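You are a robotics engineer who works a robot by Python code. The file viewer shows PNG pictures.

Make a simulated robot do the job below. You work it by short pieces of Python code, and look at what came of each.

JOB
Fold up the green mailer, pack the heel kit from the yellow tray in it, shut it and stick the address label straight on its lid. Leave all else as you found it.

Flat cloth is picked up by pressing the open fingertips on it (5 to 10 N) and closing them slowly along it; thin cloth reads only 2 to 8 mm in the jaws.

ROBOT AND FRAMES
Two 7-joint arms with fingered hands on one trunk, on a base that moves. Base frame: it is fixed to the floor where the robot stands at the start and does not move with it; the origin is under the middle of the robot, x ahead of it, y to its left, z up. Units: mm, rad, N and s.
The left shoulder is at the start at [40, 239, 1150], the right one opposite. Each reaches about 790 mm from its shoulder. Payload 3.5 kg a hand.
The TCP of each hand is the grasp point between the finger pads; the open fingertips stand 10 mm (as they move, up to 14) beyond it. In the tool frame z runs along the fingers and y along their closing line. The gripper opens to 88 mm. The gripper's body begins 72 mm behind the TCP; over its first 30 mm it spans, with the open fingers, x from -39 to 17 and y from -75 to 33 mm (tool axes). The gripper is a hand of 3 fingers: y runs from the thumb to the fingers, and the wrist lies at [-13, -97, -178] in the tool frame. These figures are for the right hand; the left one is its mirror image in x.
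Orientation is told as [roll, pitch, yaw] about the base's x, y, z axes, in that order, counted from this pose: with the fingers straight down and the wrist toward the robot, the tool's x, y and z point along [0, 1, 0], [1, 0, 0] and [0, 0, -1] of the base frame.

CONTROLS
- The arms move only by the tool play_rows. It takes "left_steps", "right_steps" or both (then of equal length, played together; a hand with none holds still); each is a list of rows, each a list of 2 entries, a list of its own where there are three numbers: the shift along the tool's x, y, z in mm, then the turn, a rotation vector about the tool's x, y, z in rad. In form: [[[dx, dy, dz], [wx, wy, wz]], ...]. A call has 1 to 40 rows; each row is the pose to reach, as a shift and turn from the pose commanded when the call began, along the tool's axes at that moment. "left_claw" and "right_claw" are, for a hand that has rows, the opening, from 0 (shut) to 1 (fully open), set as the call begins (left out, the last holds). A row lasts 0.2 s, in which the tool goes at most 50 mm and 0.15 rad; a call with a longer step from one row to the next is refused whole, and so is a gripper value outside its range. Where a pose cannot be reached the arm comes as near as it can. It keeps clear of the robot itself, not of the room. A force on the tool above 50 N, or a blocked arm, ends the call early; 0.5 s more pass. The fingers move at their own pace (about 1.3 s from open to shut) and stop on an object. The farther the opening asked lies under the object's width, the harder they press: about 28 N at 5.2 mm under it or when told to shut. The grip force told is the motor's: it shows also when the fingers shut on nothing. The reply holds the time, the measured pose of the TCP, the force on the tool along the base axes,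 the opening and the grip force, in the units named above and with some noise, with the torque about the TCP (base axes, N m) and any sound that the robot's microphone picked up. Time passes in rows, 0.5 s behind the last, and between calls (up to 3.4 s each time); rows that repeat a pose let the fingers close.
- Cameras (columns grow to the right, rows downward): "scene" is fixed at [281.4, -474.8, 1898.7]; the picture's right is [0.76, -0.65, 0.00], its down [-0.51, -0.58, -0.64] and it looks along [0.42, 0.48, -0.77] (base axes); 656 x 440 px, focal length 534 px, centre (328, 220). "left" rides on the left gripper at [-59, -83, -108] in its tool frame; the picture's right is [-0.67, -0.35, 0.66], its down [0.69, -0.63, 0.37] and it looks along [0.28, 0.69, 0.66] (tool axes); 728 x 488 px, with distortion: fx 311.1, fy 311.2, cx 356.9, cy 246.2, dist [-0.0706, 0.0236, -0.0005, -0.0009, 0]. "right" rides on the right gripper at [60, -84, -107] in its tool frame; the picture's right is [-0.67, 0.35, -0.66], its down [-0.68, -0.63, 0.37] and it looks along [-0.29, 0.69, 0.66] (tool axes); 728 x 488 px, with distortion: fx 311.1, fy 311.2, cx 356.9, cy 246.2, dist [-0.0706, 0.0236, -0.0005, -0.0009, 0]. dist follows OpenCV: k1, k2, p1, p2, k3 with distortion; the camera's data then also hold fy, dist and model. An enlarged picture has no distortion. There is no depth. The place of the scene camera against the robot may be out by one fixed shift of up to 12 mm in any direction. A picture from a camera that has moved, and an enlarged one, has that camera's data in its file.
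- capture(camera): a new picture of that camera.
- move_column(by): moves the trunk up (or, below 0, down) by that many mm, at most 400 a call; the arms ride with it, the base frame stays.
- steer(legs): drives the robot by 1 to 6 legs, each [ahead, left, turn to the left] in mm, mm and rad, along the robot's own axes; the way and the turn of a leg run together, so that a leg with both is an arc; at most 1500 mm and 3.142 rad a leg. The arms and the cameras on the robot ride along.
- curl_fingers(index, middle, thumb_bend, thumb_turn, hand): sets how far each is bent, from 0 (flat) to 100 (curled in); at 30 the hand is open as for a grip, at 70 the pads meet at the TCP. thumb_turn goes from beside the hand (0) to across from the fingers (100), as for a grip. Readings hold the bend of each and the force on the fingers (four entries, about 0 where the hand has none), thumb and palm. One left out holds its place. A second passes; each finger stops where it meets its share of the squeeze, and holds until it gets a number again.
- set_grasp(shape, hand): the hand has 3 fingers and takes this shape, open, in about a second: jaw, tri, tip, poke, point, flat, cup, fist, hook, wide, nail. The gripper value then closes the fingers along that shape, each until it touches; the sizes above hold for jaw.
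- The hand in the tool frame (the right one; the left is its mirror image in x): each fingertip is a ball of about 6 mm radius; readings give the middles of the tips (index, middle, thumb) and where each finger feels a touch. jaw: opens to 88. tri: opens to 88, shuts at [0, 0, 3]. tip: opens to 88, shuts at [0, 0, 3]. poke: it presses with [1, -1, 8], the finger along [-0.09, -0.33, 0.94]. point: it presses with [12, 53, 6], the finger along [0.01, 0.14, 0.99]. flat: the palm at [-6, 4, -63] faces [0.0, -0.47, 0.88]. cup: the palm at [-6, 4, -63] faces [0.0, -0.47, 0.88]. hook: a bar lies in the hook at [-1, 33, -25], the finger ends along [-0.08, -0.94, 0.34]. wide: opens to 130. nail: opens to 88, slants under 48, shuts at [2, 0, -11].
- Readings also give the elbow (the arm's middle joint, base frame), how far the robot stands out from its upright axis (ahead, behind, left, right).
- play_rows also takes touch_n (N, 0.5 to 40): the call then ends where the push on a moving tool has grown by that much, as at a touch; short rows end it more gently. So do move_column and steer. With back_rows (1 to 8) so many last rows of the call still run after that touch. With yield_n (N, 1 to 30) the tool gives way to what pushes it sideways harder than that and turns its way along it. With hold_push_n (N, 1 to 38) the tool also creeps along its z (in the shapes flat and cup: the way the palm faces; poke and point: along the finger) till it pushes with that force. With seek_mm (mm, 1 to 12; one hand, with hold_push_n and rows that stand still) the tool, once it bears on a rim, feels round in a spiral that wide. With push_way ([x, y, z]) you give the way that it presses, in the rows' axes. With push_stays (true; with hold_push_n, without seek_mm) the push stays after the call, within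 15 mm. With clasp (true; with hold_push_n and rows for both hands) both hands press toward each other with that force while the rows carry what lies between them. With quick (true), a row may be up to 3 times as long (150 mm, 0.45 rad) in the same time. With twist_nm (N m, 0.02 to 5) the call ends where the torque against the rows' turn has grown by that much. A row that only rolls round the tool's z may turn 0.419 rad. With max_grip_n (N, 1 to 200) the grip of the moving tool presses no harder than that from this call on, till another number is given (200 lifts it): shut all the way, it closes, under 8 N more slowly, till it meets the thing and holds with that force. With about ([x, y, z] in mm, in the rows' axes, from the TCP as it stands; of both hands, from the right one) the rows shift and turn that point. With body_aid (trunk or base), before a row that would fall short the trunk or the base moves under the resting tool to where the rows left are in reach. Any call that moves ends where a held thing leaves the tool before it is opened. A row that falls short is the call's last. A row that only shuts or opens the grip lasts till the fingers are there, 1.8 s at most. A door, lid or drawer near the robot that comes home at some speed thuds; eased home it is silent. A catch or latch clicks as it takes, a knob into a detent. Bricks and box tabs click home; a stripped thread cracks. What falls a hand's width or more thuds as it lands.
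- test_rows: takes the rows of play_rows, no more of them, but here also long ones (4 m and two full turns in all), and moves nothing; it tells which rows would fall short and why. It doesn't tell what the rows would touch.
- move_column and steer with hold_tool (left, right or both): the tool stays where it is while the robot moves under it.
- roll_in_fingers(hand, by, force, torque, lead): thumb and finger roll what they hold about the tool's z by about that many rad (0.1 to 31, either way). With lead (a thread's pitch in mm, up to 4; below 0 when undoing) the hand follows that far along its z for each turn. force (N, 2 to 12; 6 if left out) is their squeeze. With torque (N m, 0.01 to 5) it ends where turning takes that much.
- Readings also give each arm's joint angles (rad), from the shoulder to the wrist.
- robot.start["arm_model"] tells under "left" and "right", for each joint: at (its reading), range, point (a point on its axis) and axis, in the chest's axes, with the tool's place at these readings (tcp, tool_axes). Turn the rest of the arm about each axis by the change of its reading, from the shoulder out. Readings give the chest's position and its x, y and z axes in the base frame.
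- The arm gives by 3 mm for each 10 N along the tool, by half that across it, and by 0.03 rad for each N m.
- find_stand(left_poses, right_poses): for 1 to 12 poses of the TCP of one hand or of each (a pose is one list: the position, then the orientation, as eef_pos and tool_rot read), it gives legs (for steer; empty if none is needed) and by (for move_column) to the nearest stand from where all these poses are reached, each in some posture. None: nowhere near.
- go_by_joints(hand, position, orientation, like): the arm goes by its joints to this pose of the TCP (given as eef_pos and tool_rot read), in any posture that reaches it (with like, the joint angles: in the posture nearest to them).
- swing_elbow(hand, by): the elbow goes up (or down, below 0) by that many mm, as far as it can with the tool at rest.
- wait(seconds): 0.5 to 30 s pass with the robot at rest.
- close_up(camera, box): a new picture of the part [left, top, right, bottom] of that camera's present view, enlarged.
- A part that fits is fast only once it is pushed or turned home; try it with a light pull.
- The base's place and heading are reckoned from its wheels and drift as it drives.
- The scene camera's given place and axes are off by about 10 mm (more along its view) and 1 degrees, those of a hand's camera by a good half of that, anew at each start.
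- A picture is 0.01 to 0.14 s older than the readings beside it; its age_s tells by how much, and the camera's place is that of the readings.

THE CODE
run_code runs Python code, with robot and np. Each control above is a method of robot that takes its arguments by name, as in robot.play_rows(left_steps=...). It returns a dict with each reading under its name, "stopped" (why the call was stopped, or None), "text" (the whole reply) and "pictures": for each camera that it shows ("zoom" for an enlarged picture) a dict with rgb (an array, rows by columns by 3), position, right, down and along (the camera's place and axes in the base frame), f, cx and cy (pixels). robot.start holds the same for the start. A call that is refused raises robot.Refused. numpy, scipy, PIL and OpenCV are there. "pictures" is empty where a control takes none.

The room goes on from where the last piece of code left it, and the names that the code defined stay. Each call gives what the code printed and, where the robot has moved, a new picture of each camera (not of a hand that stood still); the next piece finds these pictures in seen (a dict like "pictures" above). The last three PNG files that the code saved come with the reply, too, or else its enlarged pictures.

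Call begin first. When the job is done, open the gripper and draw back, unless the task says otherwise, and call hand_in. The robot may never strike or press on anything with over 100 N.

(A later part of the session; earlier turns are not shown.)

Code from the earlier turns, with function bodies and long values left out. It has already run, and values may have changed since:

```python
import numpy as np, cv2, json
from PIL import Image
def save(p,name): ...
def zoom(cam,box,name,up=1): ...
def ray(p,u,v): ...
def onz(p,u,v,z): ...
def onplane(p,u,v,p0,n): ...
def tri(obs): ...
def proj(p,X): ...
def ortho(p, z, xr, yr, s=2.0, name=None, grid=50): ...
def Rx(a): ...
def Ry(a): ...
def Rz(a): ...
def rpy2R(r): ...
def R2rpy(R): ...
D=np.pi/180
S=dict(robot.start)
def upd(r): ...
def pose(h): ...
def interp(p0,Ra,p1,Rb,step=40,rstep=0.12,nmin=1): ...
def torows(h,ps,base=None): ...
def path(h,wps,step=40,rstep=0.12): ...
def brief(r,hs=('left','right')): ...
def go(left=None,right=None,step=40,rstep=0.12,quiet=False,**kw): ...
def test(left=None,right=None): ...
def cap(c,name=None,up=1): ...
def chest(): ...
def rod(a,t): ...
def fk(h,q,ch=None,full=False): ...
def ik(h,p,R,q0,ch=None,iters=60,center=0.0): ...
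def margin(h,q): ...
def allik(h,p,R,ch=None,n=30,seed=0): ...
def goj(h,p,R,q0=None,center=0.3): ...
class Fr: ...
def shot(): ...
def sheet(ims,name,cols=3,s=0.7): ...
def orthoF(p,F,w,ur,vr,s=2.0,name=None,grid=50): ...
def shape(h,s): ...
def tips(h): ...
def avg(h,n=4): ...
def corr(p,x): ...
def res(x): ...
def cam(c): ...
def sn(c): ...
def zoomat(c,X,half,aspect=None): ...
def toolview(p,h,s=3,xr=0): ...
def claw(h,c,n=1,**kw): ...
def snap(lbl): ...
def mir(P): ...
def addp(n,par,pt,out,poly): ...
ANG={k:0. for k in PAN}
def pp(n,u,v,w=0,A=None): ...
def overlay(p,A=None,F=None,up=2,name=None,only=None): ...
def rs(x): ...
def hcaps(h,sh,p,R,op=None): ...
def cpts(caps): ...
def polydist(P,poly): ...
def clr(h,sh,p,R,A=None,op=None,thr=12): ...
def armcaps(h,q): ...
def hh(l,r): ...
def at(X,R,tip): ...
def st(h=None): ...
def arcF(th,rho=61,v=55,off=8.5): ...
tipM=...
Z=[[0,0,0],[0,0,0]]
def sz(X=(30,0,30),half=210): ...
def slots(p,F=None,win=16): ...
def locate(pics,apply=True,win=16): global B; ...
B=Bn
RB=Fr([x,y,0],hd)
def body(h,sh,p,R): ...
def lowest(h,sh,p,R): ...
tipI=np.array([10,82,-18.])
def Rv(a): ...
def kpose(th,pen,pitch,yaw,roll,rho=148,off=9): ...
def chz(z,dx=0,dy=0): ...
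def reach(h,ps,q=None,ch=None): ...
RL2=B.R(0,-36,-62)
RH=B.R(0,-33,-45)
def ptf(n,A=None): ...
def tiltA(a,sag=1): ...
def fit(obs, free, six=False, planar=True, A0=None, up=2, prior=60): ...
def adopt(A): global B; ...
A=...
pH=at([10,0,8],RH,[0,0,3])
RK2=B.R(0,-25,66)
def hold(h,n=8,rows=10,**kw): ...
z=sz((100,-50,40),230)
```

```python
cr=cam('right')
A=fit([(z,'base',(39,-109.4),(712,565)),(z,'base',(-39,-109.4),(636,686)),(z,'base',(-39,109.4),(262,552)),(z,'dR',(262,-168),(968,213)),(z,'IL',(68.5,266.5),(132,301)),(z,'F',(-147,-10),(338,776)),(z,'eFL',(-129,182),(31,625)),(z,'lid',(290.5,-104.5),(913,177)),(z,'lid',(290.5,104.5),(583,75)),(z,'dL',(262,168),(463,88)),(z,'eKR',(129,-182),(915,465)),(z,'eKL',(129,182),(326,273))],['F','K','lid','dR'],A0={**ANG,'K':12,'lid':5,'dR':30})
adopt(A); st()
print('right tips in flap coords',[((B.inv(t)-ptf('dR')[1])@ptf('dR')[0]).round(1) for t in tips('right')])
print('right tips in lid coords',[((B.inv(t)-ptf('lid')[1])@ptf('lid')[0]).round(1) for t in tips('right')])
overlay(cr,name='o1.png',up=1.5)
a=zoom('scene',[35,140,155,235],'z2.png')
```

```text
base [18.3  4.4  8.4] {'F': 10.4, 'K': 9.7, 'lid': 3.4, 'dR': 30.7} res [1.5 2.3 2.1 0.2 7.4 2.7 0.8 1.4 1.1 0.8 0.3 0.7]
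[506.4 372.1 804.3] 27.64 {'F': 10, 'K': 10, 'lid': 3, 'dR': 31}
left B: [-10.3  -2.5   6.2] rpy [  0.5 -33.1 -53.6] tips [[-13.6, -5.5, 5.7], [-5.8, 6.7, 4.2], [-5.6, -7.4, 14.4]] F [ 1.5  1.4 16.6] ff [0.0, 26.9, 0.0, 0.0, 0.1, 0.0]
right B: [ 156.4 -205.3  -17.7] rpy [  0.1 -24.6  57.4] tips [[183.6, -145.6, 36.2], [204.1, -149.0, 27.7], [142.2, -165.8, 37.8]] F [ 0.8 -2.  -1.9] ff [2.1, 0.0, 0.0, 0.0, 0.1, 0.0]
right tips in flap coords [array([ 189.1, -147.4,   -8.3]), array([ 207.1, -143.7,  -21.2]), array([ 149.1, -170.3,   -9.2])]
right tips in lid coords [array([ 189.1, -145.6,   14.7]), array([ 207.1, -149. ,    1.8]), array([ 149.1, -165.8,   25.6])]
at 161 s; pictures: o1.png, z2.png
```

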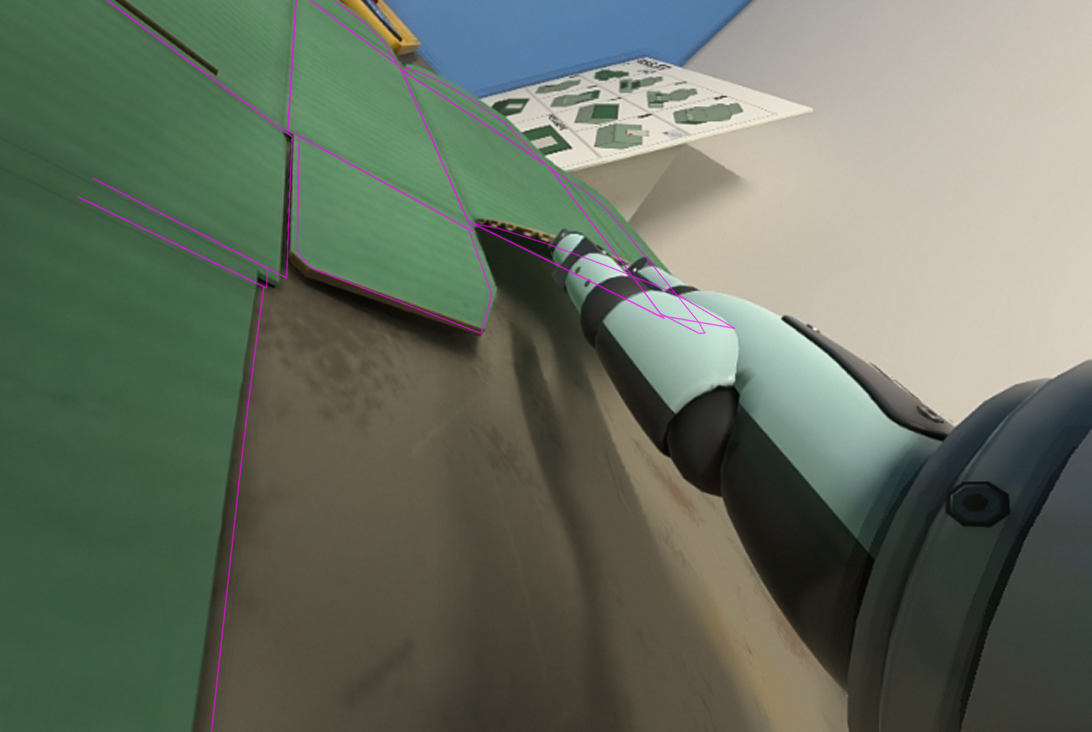

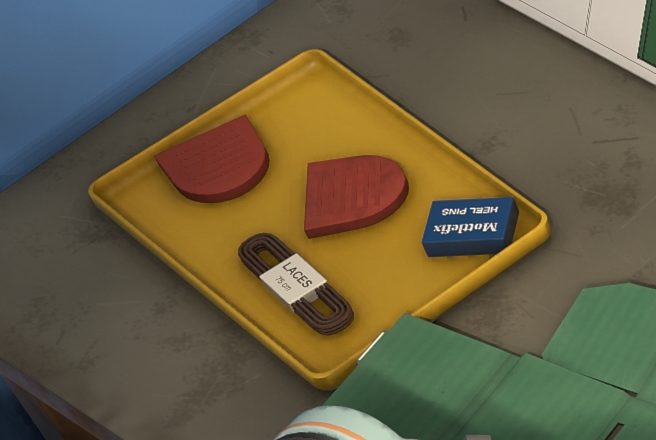

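```python
p,R=pose('right')
go(right=[(p+B.Q@[0,-8,-22],R),(p+B.Q@[-10,-45,-24],R),(p+B.Q@[-20,-50,60],R)],step=5,quiet=True)
p,R=pose('left'); go(left=[(p+[0,0,15],R),(p+B.Q@[-30,30,90],R)],step=8,quiet=True)
shape('left','flat')
z=sz((100,-20,20),260); overlay(z,{**ANG,'K':0,'lid':0,'dR':10},name='o2.png')
zoom('scene',[100,25,260,185],'z1.png')
a=cv2.resize(np.array(robot.start['pictures']['scene']['rgb'])[20:200,90:260],None,fx=4,fy=4); b=cv2.resize(cap('scene')['rgb'][20:200,90:260],None,fx=4,fy=4)
Image.fromarray(np.hstack([a,b])).save('z1.png')
```

```text
left flat [[-11.0, 77.2, -15.7], [9.0, 85.9, -11.9], [-35.3, 44.7, -36.5]] [5.0, 2.0, 33.0, 27.0]
at 166 s; pictures: scene, left, o2.png, z1.png
```

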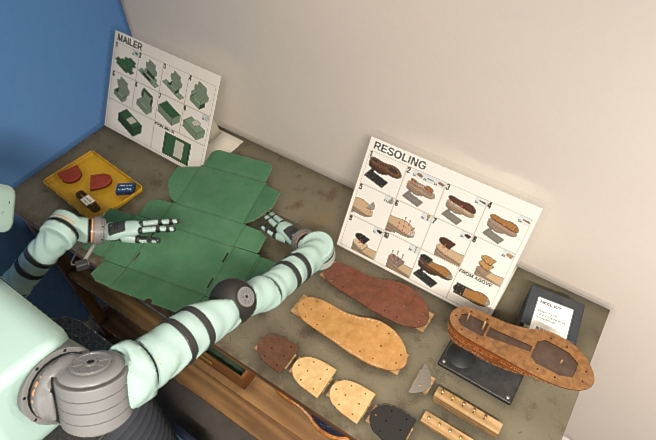

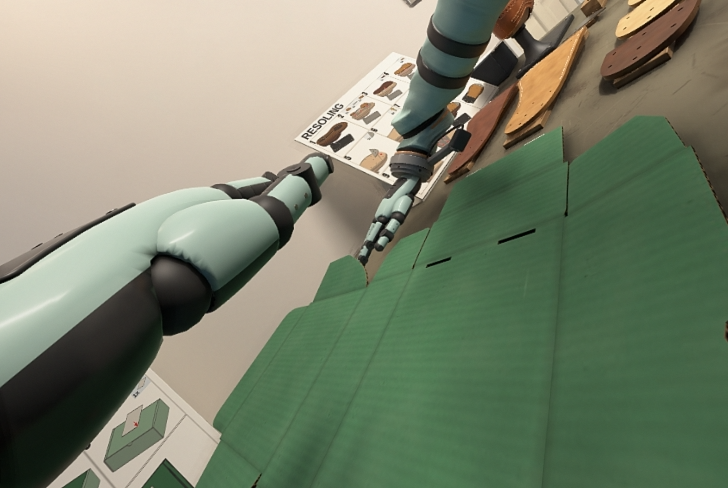

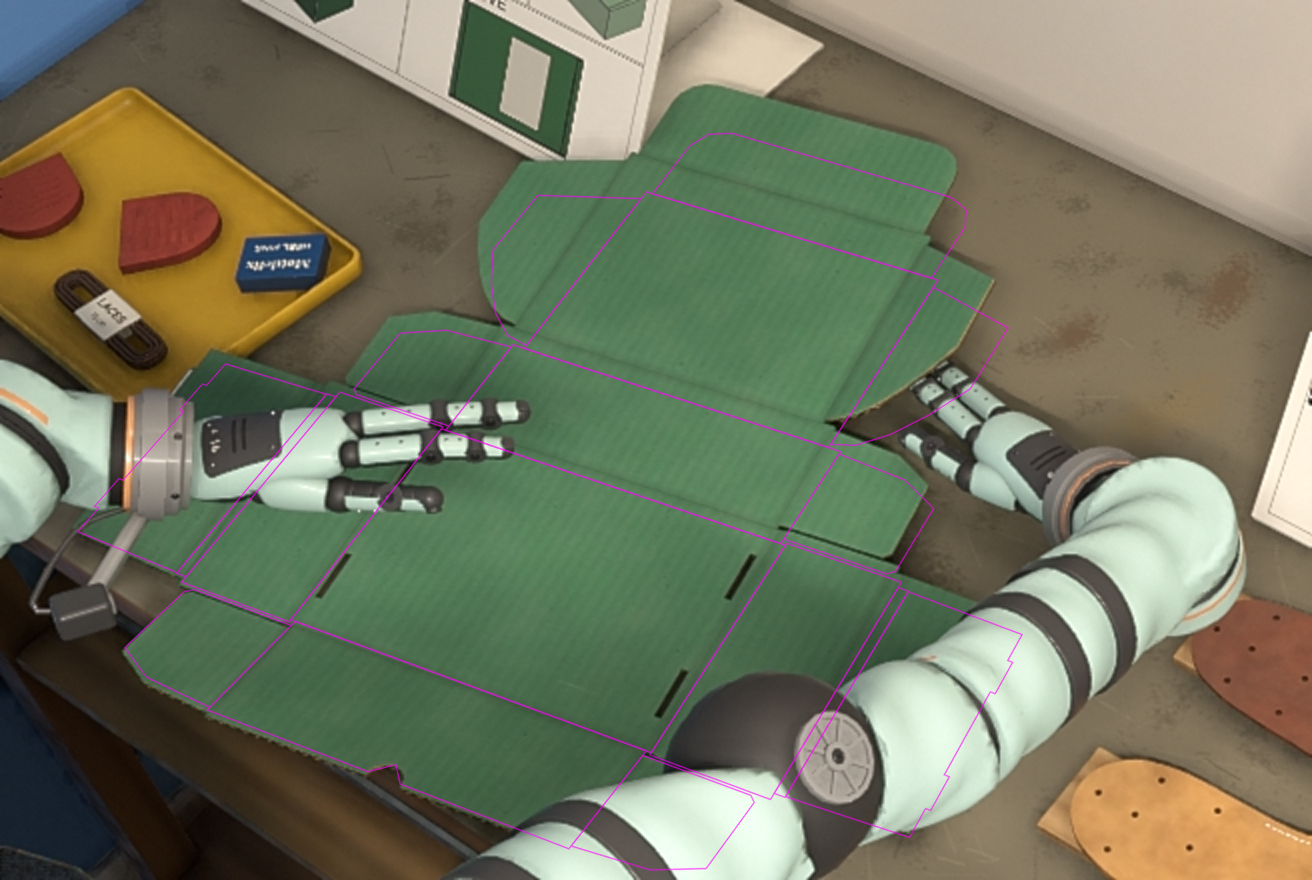

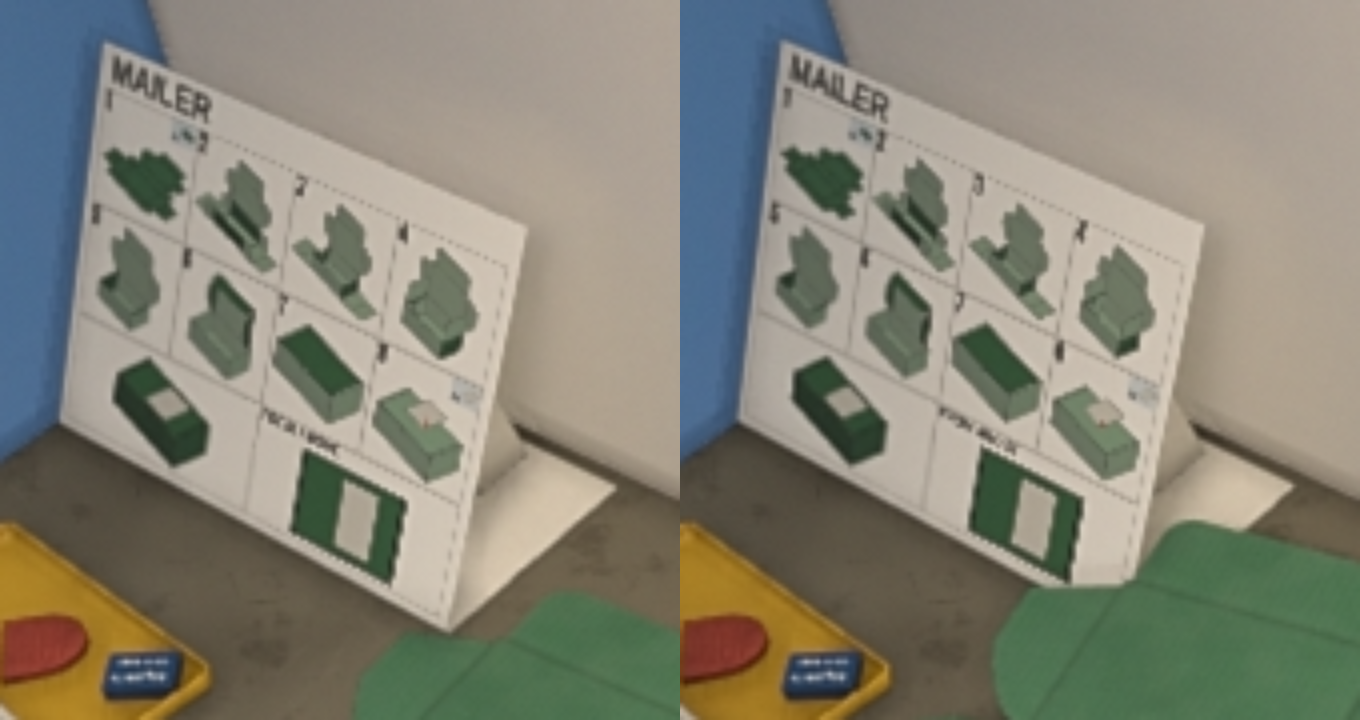

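```python
upd(robot.wait(seconds=0.5)); st(); print(S['right_joint angles'],S['right_elbow'],RB.inv(S['chest position']))
p,R=pose('right')
test(right=[(p+B.Q@[0,-8,-22],R),(p+B.Q@[-10,-45,-24],R),(p+B.Q@[-20,-50,60],R)])
```

```text
left B: [-40.5  27.4  89.9] rpy [  0.1 -32.8 -53.4] tips [[-16.3, -23.3, 145.2], [5.9, -20.0, 146.5], [-56.5, -8.0, 149.8]] F [-1.   1.1 -0.6] ff [0.0, 0.0, 0.0, 0.0, 0.0, 0.1]
right B: [ 156.4 -204.2  -18.7] rpy [  0.1 -24.8  57.5] tips [[183.6, -145.1, 34.9], [204.1, -146.6, 29.5], [142.0, -164.8, 36.8]] F [ 0.1 -0.3 -0.2] ff [0.5, 0.1, 0.0, 0.0, 0.0, 0.0]
[1.269, 0.3, -0.531, 0.157, 2.347, -1.285, -1.361] [479.0, 43.7, 1026.9] [  23.1   -1.2 1132.5]
right hand would fall short: row 1, 2 (row 1: the arm is stretched; short by 22.0 mm and 0.0 rad; another posture of the arm reaches the last pose; with body_aid the robot looks for a place from which the rows are in reach)
right fingertips at the last pose, as now bent (base frame): [[740.0, 274.0, 901.0], [759.0, 282.0, 896.0], [712.0, 238.0, 903.0]]
at 166 s; pictures: scene, left
```

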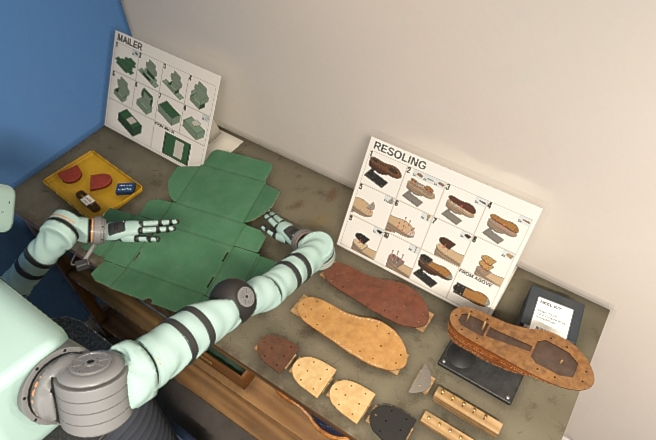

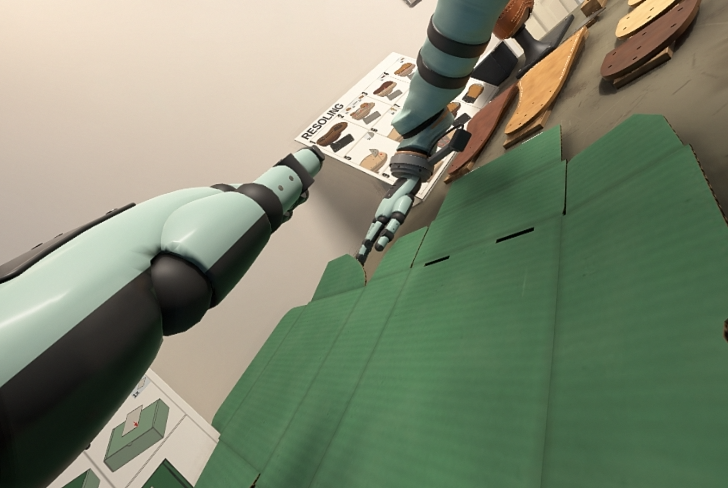

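```python
def go(left=None,right=None,step=40,rstep=0.12,quiet=True,**kw):
    P={}
    if left is not None: P['left']=path('left',left,step,rstep)
    if right is not None: P['right']=path('right',right,step,rstep)
    n=max(len(v) for v in P.values())
    for h in P: P[h]+= [P[h][-1]]*(n-len(P[h]))
    i=0
    while i<n:
        a={h+'_steps':torows(h,P[h][i:i+40]) for h in P}
        r=upd(robot.play_rows(**a,**kw)); i+=40
        ex=[l for l in r['text'].split('\n') if not any(l.startswith(k) for k in ('left_','right_','clock','trunk travel','robot x','stands out','chest ')) and 'joints allow' not in l]
        if ex: print('>>',' | '.join(ex))
        if r['stopped'] or 'short' in r['text']: r['bad']=True; break
    if not quiet: 
        for h in P: st(h)
    return r
def must(r):
    if r.get('bad'): st(); raise RuntimeError('move ended early')
    return r
p,R=pose('right')
must(go(right=[(p+B.Q@[-14,0,-19],R),(p+B.Q@[-24,-35,-20],R),(p+B.Q@[-40,-45,60],R)],step=6,quiet=False))
z=sz((100,-20,20),260); overlay(z,{**ANG,'K':0,'lid':0,'dR':10},name='o2.png');
```

```text
right B: [ 115.3 -249.5   42.6] rpy [ -0.3 -24.9  57.6] tips [[141.4, -190.0, 91.6], [161.6, -192.6, 89.4], [100.7, -210.1, 98.0]] F [ 0.5  0.1 -0.4] ff [0.0, 0.0, 0.0, 0.0, 0.0, 0.1]
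at 172 s; pictures: scene, right, o2.png
```

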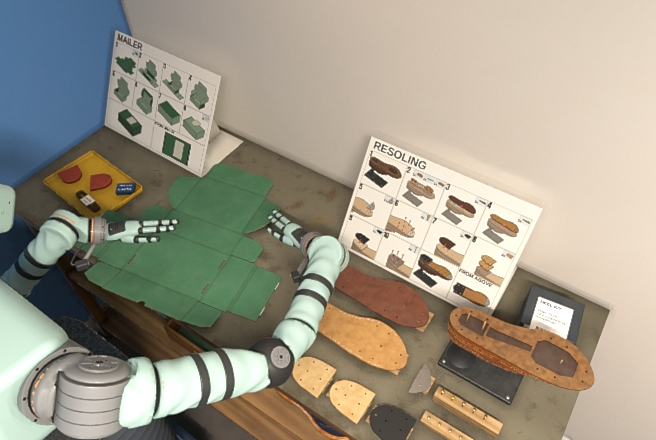

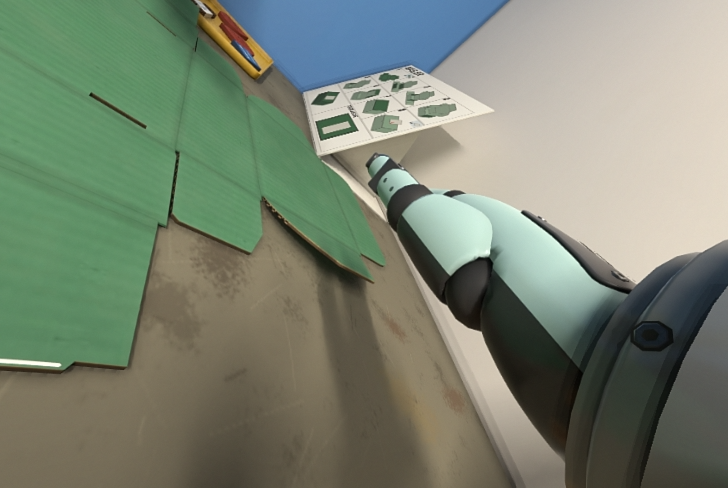

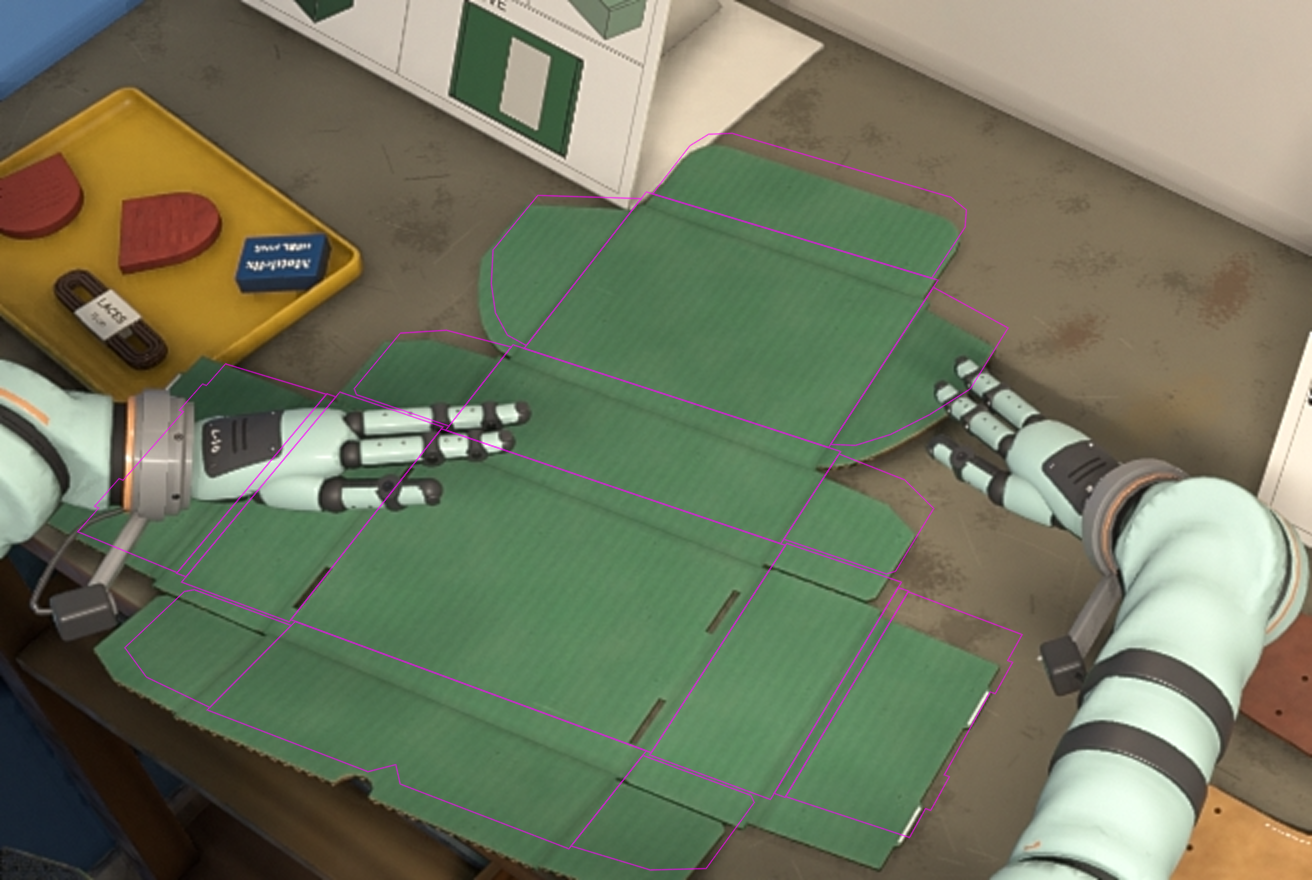

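```python
A=fit([(z,'base',(39,-109.4),(723,612)),(z,'base',(-39,-109.4),(648,722)),(z,'base',(-39,109.4),(311,589)),(z,'IR',(68.5,-266.5),(999,668)),(z,'IR',(-68.5,-266.5),(881,868)),(z,'eFL',(-129,182),(95,649)),(z,'lid',(290.5,-104.5),(926,296)),(z,'dL',(262,168),(531,206)),(z,'eKR',(129,-182),(914,533))],['F'],A0={**ANG,'K':0,'lid':0,'dR':8})
adopt(A)
W0=Fr([488.9,359.3,804.3],15.2*D)  # bench-aligned frame at the blank's first place
print('in bench frame',W0.inv(B.o),(B.yaw-W0.yaw)/D)
tipMr=np.array([-9,86,-13.5])
Rp=B.R(0,-8,30)
must(go(right=[(at([185,-50,45],Rp,tipMr),Rp),(at([185,-50,13],Rp,tipMr),Rp)],left=[(at([-40,140,110],B.R(0,-15,-65),tipM),B.R(0,-15,-65))],step=25))
must(go(right=[(at([185,-50,0],Rp,tipMr),Rp)],step=3,quiet=False))
p,R=pose('right')
must(go(right=[(p+W0.Q@[0,-30,0],R)],step=4,quiet=False))
z=sz((100,-20,20),260); overlay(z,name='o2.png');
```

```text
base [-16.    4.8  -1.4] {'F': 18.5} res [0.3 0.6 1.6 2.2 1.4 0.7 2.5 1.  0.2]
[490.  369.  804.3] 26.28 {'F': 18, 'dR': 8}
in bench frame [3.6 9.  0. ] 11.084824913043004
right B: [109.9 -84.5 -24.9] rpy [-0.2 -8.6 30. ] tips [[170.6, -37.8, 4.4], [187.5, -49.7, 3.4], [127.8, -35.5, 21.2]] F [-1.   0.   1.9] ff [0.3, 2.3, 0.1, 0.0, 0.0, 0.1]
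right B: [ 102.9 -112.7  -24.8] rpy [-0.2 -8.3 29.9] tips [[164.7, -65.5, 7.1], [182.9, -77.8, 5.0], [121.1, -63.6, 21.0]] F [ 0.8 -0.   0.6] ff [0.0, 0.6, 0.1, 0.1, 0.1, 0.1]
at 178 s; pictures: scene, right, left, o2.png
```

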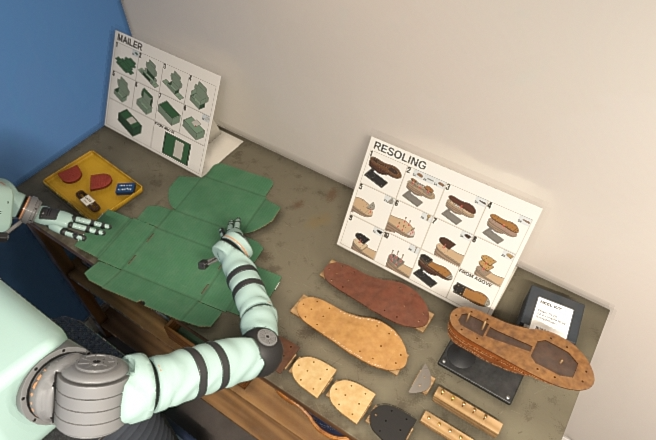

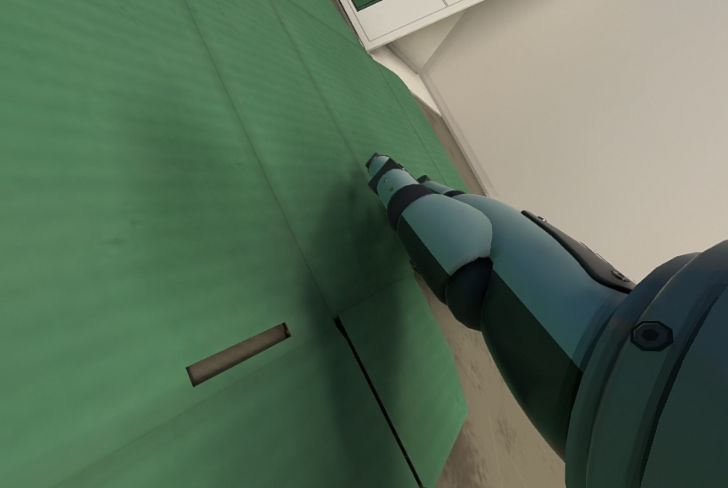

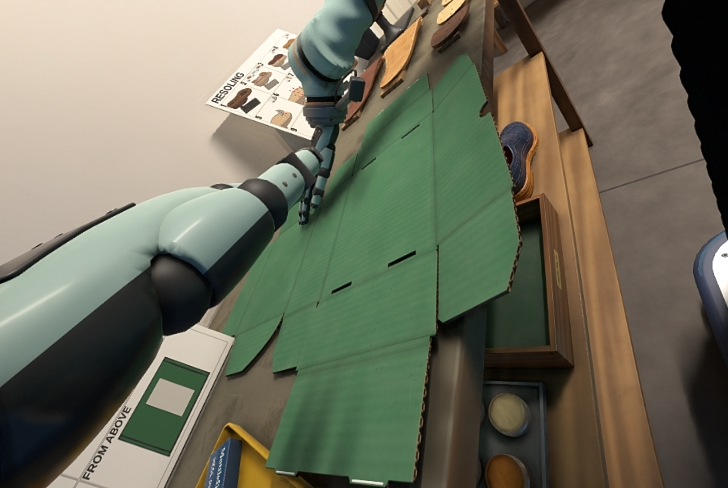

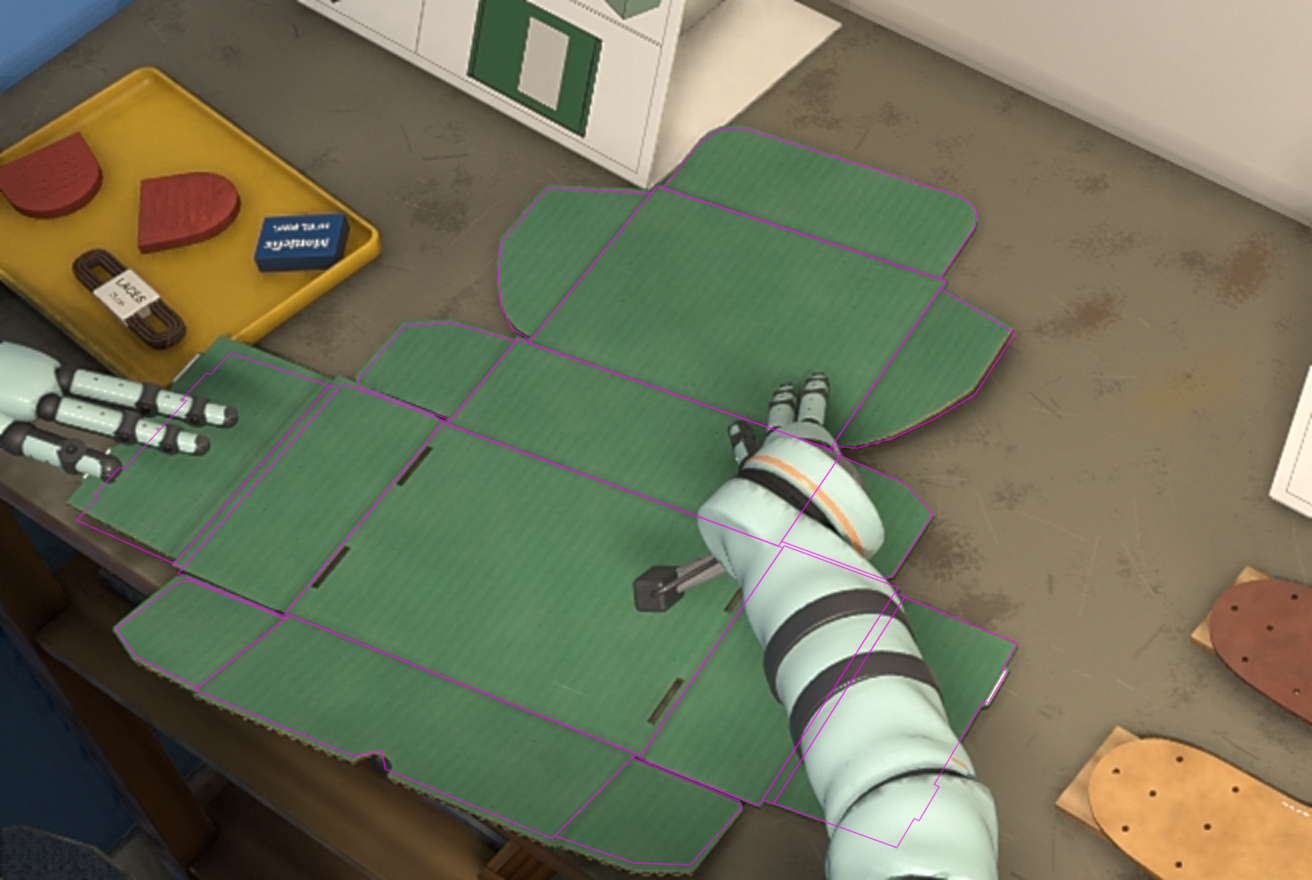

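```python
def drag(h,d,n=6,step=3,rot=0,about=None):
    p,R=pose(h); X=p if about is None else about; Q=Rz(rot*D)
    ps=[(p,R)]*5+interp(p,R,X+Q@(p-X)+d,Q@R,step,0.02)
    r=upd(robot.play_rows(**{h+'_steps':torows(h,ps)},hold_push_n=n,push_way=(R.T@[0,0,-1.]).tolist()))
    if r['stopped'] or 'short' in r['text']: print(r['text'])
    st(h)
drag('right',W0.Q@[-5,-30,0])
z=sz((100,-20,20),260); overlay(z,name='o2.png');
```

```text
right B: [  92.6 -139.7  -29.2] rpy [-0.4 -9.2 30.2] tips [[153.6, -93.7, 4.6], [171.9, -104.6, 2.1], [109.8, -90.9, 17.2]] F [1.2 1.2 6.7] ff [0.3, 6.6, 0.0, 0.1, 0.0, 0.0]
at 182 s; pictures: scene, right, o2.png
```

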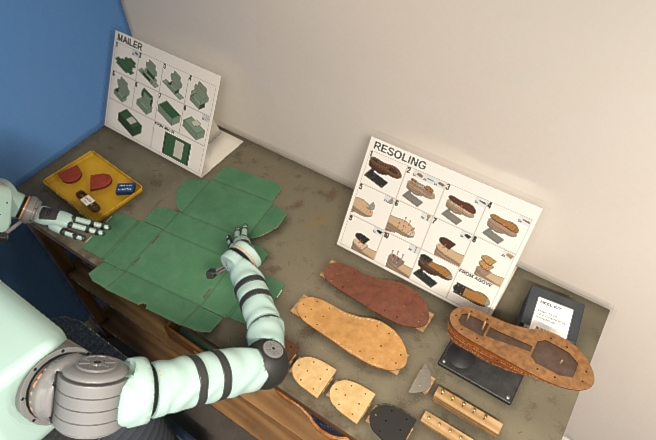

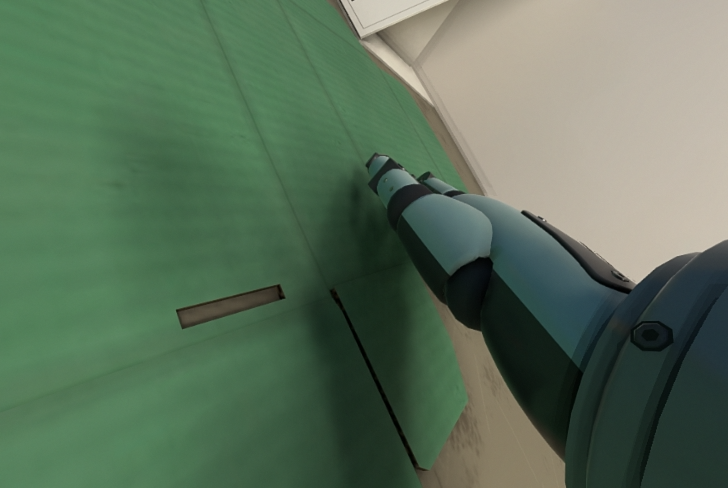

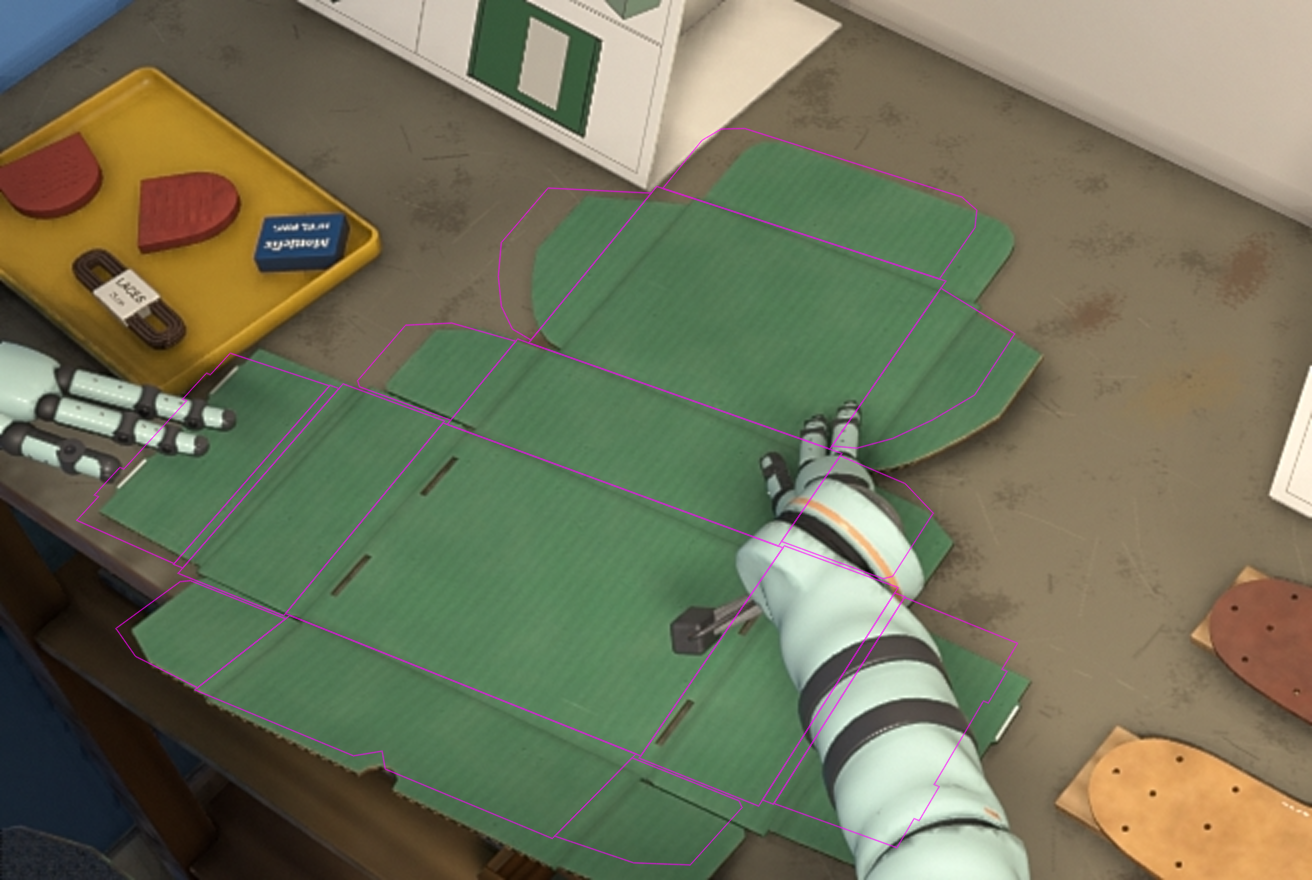

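```python
A=fit([(z,'base',(39,109.4),(439,476)),(z,'base',(-39,-109.4),(674,723)),(z,'base',(-39,109.4),(351,575)),(z,'IR',(68.5,-266.5),(1029,682)),(z,'IL',(68.5,266.5),(259,349)),(z,'IL',(-68.5,266.5),(100,510)),(z,'eFL',(-129,182),(133,629)),(z,'dL',(262,168),(584,197))],['F'])
adopt(A); print('in bench frame',W0.inv(B.o),(B.yaw-W0.yaw)/D)
Rq=B.R(0,-8,-50)
must(go(left=[(at([-45,70,50],Rq,tipM),Rq),(at([-45,70,8],Rq,tipM),Rq)],step=25))
def carry(Bn,n=6,step=3,hs=('left','right')):
    global B
    N=int(max(np.linalg.norm(Bn.P(B.inv(tips(h)[1]))-tips(h)[1]) for h in hs)/step)+1; a={}
    for h in hs:
        p,R=pose(h); ps=[(p,R)]*6
        for i in range(1,N+1):
            F=Fr(B.o+(Bn.o-B.o)*i/N,B.yaw+(Bn.yaw-B.yaw)*i/N); ps.append((F.P(B.inv(p)),F.Q@B.Q.T@R))
        a[h+'_steps']=torows(h,ps)
    t=robot.test_rows(**a)['text']
    if 'short' in t: print(t); return
    r=upd(robot.play_rows(**a,hold_push_n=n,push_way=(R.T@[0,0,-1.]).tolist()))
    if r['stopped'] or 'short' in r['text']: print(r['text'])
    B=Bn; st()
carry(Fr(W0.P(-8,-14,0),W0.yaw))
z=sz((100,-20,20),260); overlay(z,name='o2.png');
```

```text
base [ -5. -13.  -3.] {'F': 15.4} res [0.4 0.8 0.4 1.1 1.5 1.7 0.6 1.2]
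[491.3 355.1 804.3] 23.26 {'F': 15, 'dR': 8}
in bench frame [ 1.2 -4.7  0. ] 8.060072985398742
>> left hand out of reach, approached as far as the arm can: row 5 (row 5: joint 4 at its end (1 is at the shoulder); short by 21.0 mm and 0.052 rad)
left B: [-99.9 146.5  34.1] rpy [  0.1  -9.4 -52.8] tips [[-63.5, 81.4, 63.1], [-42.0, 86.0, 61.2], [-101.2, 94.0, 82.0]] F [-0.7 -0.1  0. ] ff [0.0, 0.0, 0.1, 0.0, 0.0, 0.1]
right B: [ 103.9 -121.6  -28.8] rpy [-0.3 -9.3 33.2] tips [[162.4, -71.5, 5.1], [181.3, -82.5, 2.7], [118.5, -72.0, 17.7]] F [1.5 2.5 7.3] ff [0.0, 6.8, 0.0, 0.0, 0.0, 0.0]
Traceback (most recent call last):
  File "code43", line 5, in <module>
    must(go(left=[(at([-45,70,50],Rq,tipM),Rq),(at([-45,70,8],Rq,tipM),Rq)],step=25))
    ~~~~^^^^^^^^^^^^^^^^^^^^^^^^^^^^^^^^^^^^^^^^^^^^^^^^^^^^^^^^^^^^^^^^^^^^^^^^^^^^^
  File "code40", line 19, in must
    if r.get('bad'): st(); raise RuntimeError('move ended early')
                           ^^^^^^^^^^^^^^^^^^^^^^^^^^^^^^^^^^^^^^
RuntimeError: move ended early
at 184 s; pictures: scene, right, left
```

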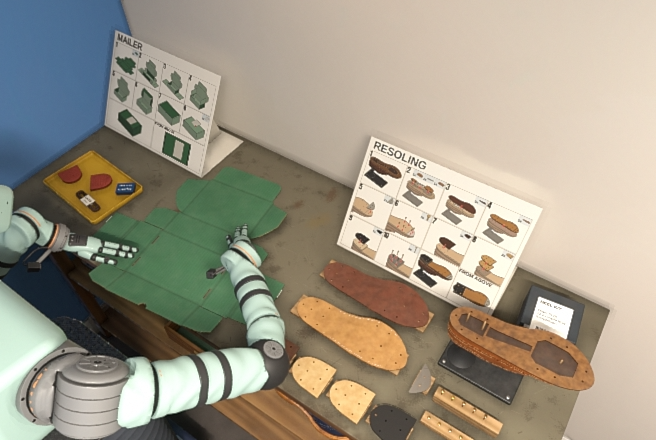

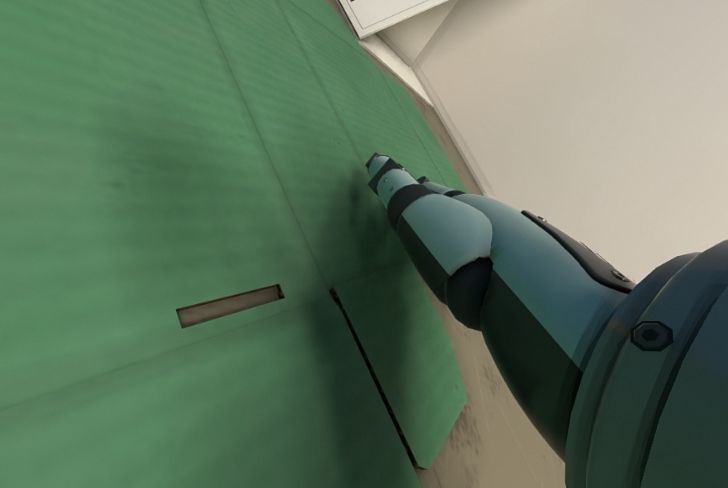

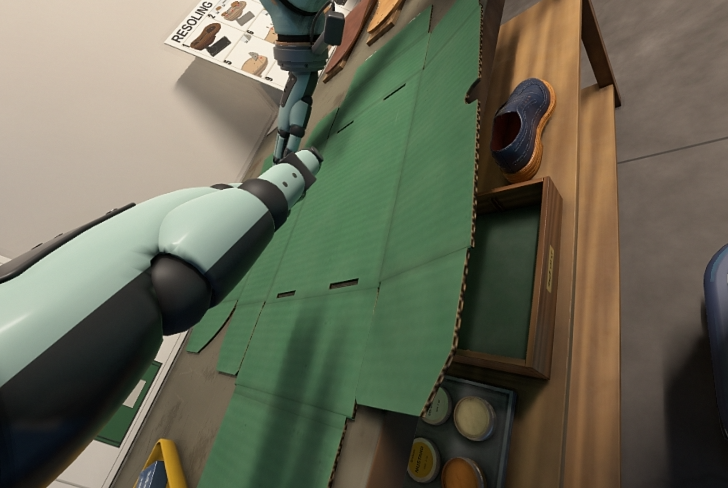

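```python
_go=go
def go(left=None,right=None,step=40,rstep=0.12,quiet=True,check=True,**kw):
    if check:
        a={}
        for h,w in(('left',left),('right',right)):
            if w is not None:
                ps=path(h,w,max(step,25),max(rstep,0.1)); 
                if len(ps)>40: ps=[ps[int(round(i))] for i in np.linspace(0,len(ps)-1,40)]
                t=robot.test_rows(**{h+'_steps':torows(h,ps)})['text']
                if 'short' in t: raise RuntimeError('not moved (%d rows): '%len(ps)+t.split('\n')[0])
    return must(_go(left,right,step,rstep,quiet,**kw))
def carry(Bn,n=6,step=3,hs=('left','right')):
    global B
    N=int(max(np.linalg.norm(Bn.P(B.inv(tips(h)[1]))-tips(h)[1]) for h in hs)/step)+1; a={}
    for h in hs:
        p,R=pose(h); ps=[(p,R)]*6
        for i in range(1,N+1):
            F=Fr(B.o+(Bn.o-B.o)*i/N,B.yaw+(Bn.yaw-B.yaw)*i/N); ps.append((F.P(B.inv(p)),F.Q@B.Q.T@R))
        a[h+'_steps']=torows(h,ps)
    t=robot.test_rows(**a)['text']
    if 'short' in t: print(t); return
    r=upd(robot.play_rows(**a,hold_push_n=n,push_way=(R.T@[0,0,-1.]).tolist()))
    if r['stopped'] or 'short' in r['text']: print(r['text'])
    B=Bn; st()
Rq=B.R(0,-9,-70)
go(left=[(at([20,95,50],Rq,tipM),Rq),(at([20,95,6],Rq,tipM),Rq)],step=20)
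carry(Fr(W0.P(-8,-14,0),W0.yaw))
z=sz((100,-20,20),260); overlay(z,name='o2.png');
```

```text
left B: [-15.7 169.3 -29.8] rpy [  0.2 -10.  -69.8] tips [[0.8, 95.2, 5.3], [22.4, 93.3, 0.9], [-32.5, 119.9, 18.5]] F [1.3 2.4 6.1] ff [0.0, 6.0, 0.0, 0.0, 0.0, 0.0]
right B: [ 104.  -122.9  -28.3] rpy [-0.6 -8.7 33.3] tips [[162.7, -72.3, 4.6], [181.2, -82.6, 2.2], [118.9, -72.8, 17.6]] F [0.3 2.1 5.6] ff [0.1, 5.9, 0.1, 0.0, 0.0, 0.0]
at 191 s; pictures: scene, right, left, o2.png
```

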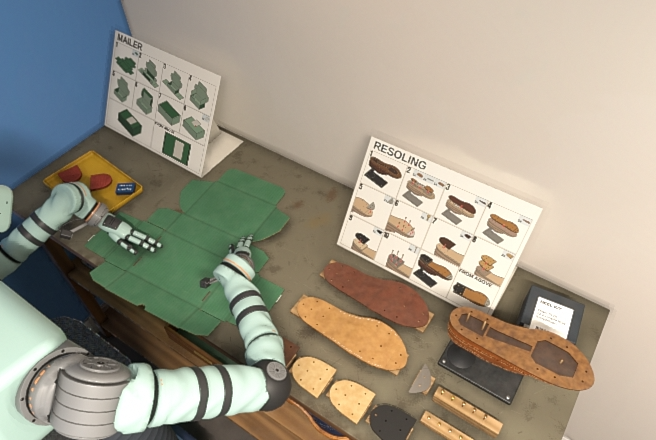

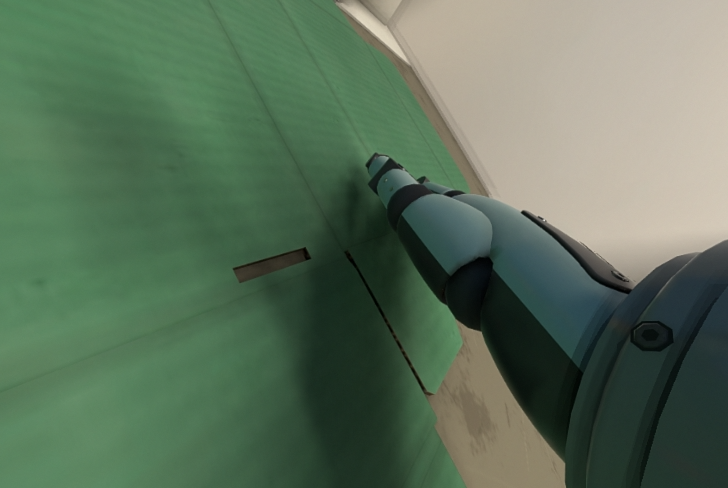

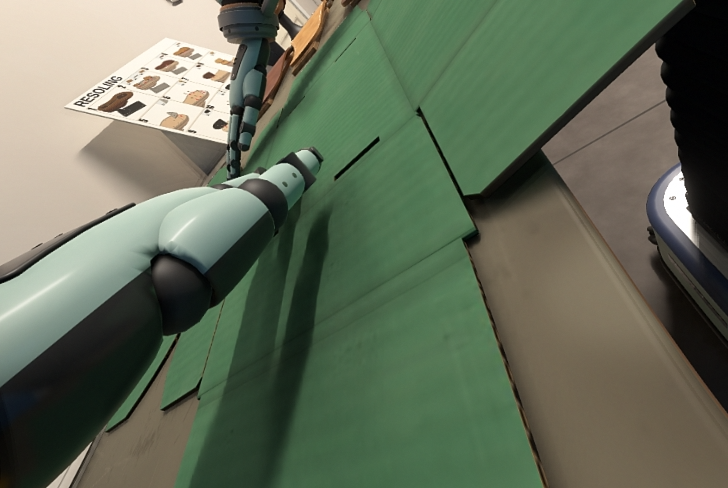

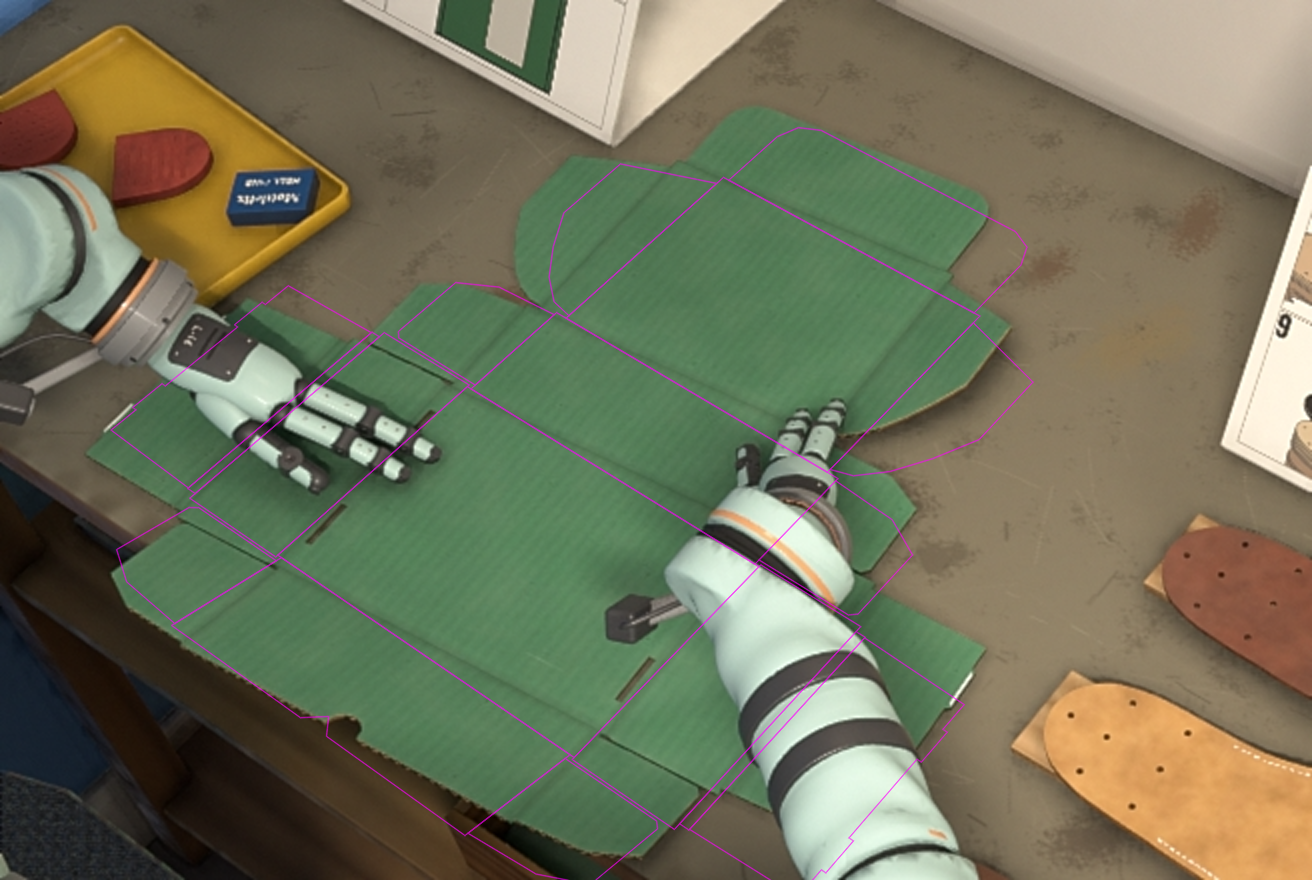

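```python
B=Fr(W0.P(0,-6,0),22.5*D)
A=fit([(z,'base',(-39,-109.4),(635,679)),(z,'base',(-39,109.4),(326,524)),(z,'IR',(68.5,-266.5),(984,650)),(z,'IL',(68.5,266.5),(246,299)),(z,'IL',(-68.5,266.5),(87,454)),(z,'eFL',(-129,182),(112,575)),(z,'dL',(262,168),(572,156)),(z,'lid',(290.5,-104.5),(953,276))],['F'])
adopt(A); print('in bench frame',W0.inv(B.o),(B.yaw-W0.yaw)/D)
pl_,Rl_=pose('left'); pr_,Rr_=pose('right')
go(left=[(pl_+[0,0,60],Rl_)],right=[(pr_+[0,0,60],Rr_),(B.P(60,-200,90),B.R(0,0,40))],step=20)
shape('left','point')
tipP=np.array([-11,54,-1.]); Rp=B.R(0,0,-15)
go(left=[(at([228,186,50],Rp,tipP),Rp),(at([228,186,9],Rp,tipP),Rp)],step=25,quiet=False)
drag('left',W0.Q@[-6,-50,0],n=2)
z=sz((100,-20,20),260); overlay(z,name='o2.png');
```

```text
base [-1.8 -3.5 -1.3] {'F': 12.6} res [0.9 0.2 0.8 2.2 1.  0.  0.3 1.2]
[490.1 349.5 804.3] 21.15 {'F': 13, 'dR': 8}
in bench frame [-1.4 -9.7  0. ] 5.954705267222217
left point [[-12.4, 55.0, -0.4], [8.5, -7.2, -42.6], [-15.5, 27.9, -24.2]] [26.0, 96.0, 96.0, 59.0]
left B: [179.4 211.8   9.9] rpy [  0.2   0.  -15.1] tips [[226.0, 187.1, 10.2], [175.2, 221.3, 58.6], [200.5, 190.7, 32.2]] F [ 0.  -0.8  0.9] ff [0.0, 0.1, 0.0, 0.0, 0.0, 0.0]
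left B: [167.6 162.7  -0.1] rpy [  0.2  -0.3 -15. ] tips [[214.8, 138.7, -0.1], [163.1, 172.3, 48.6], [188.6, 141.7, 22.4]] F [1.1 0.6 2.2] ff [2.8, 0.0, 0.0, 0.0, 0.1, 0.0]
at 202 s; pictures: scene, right, left, o2.png
```

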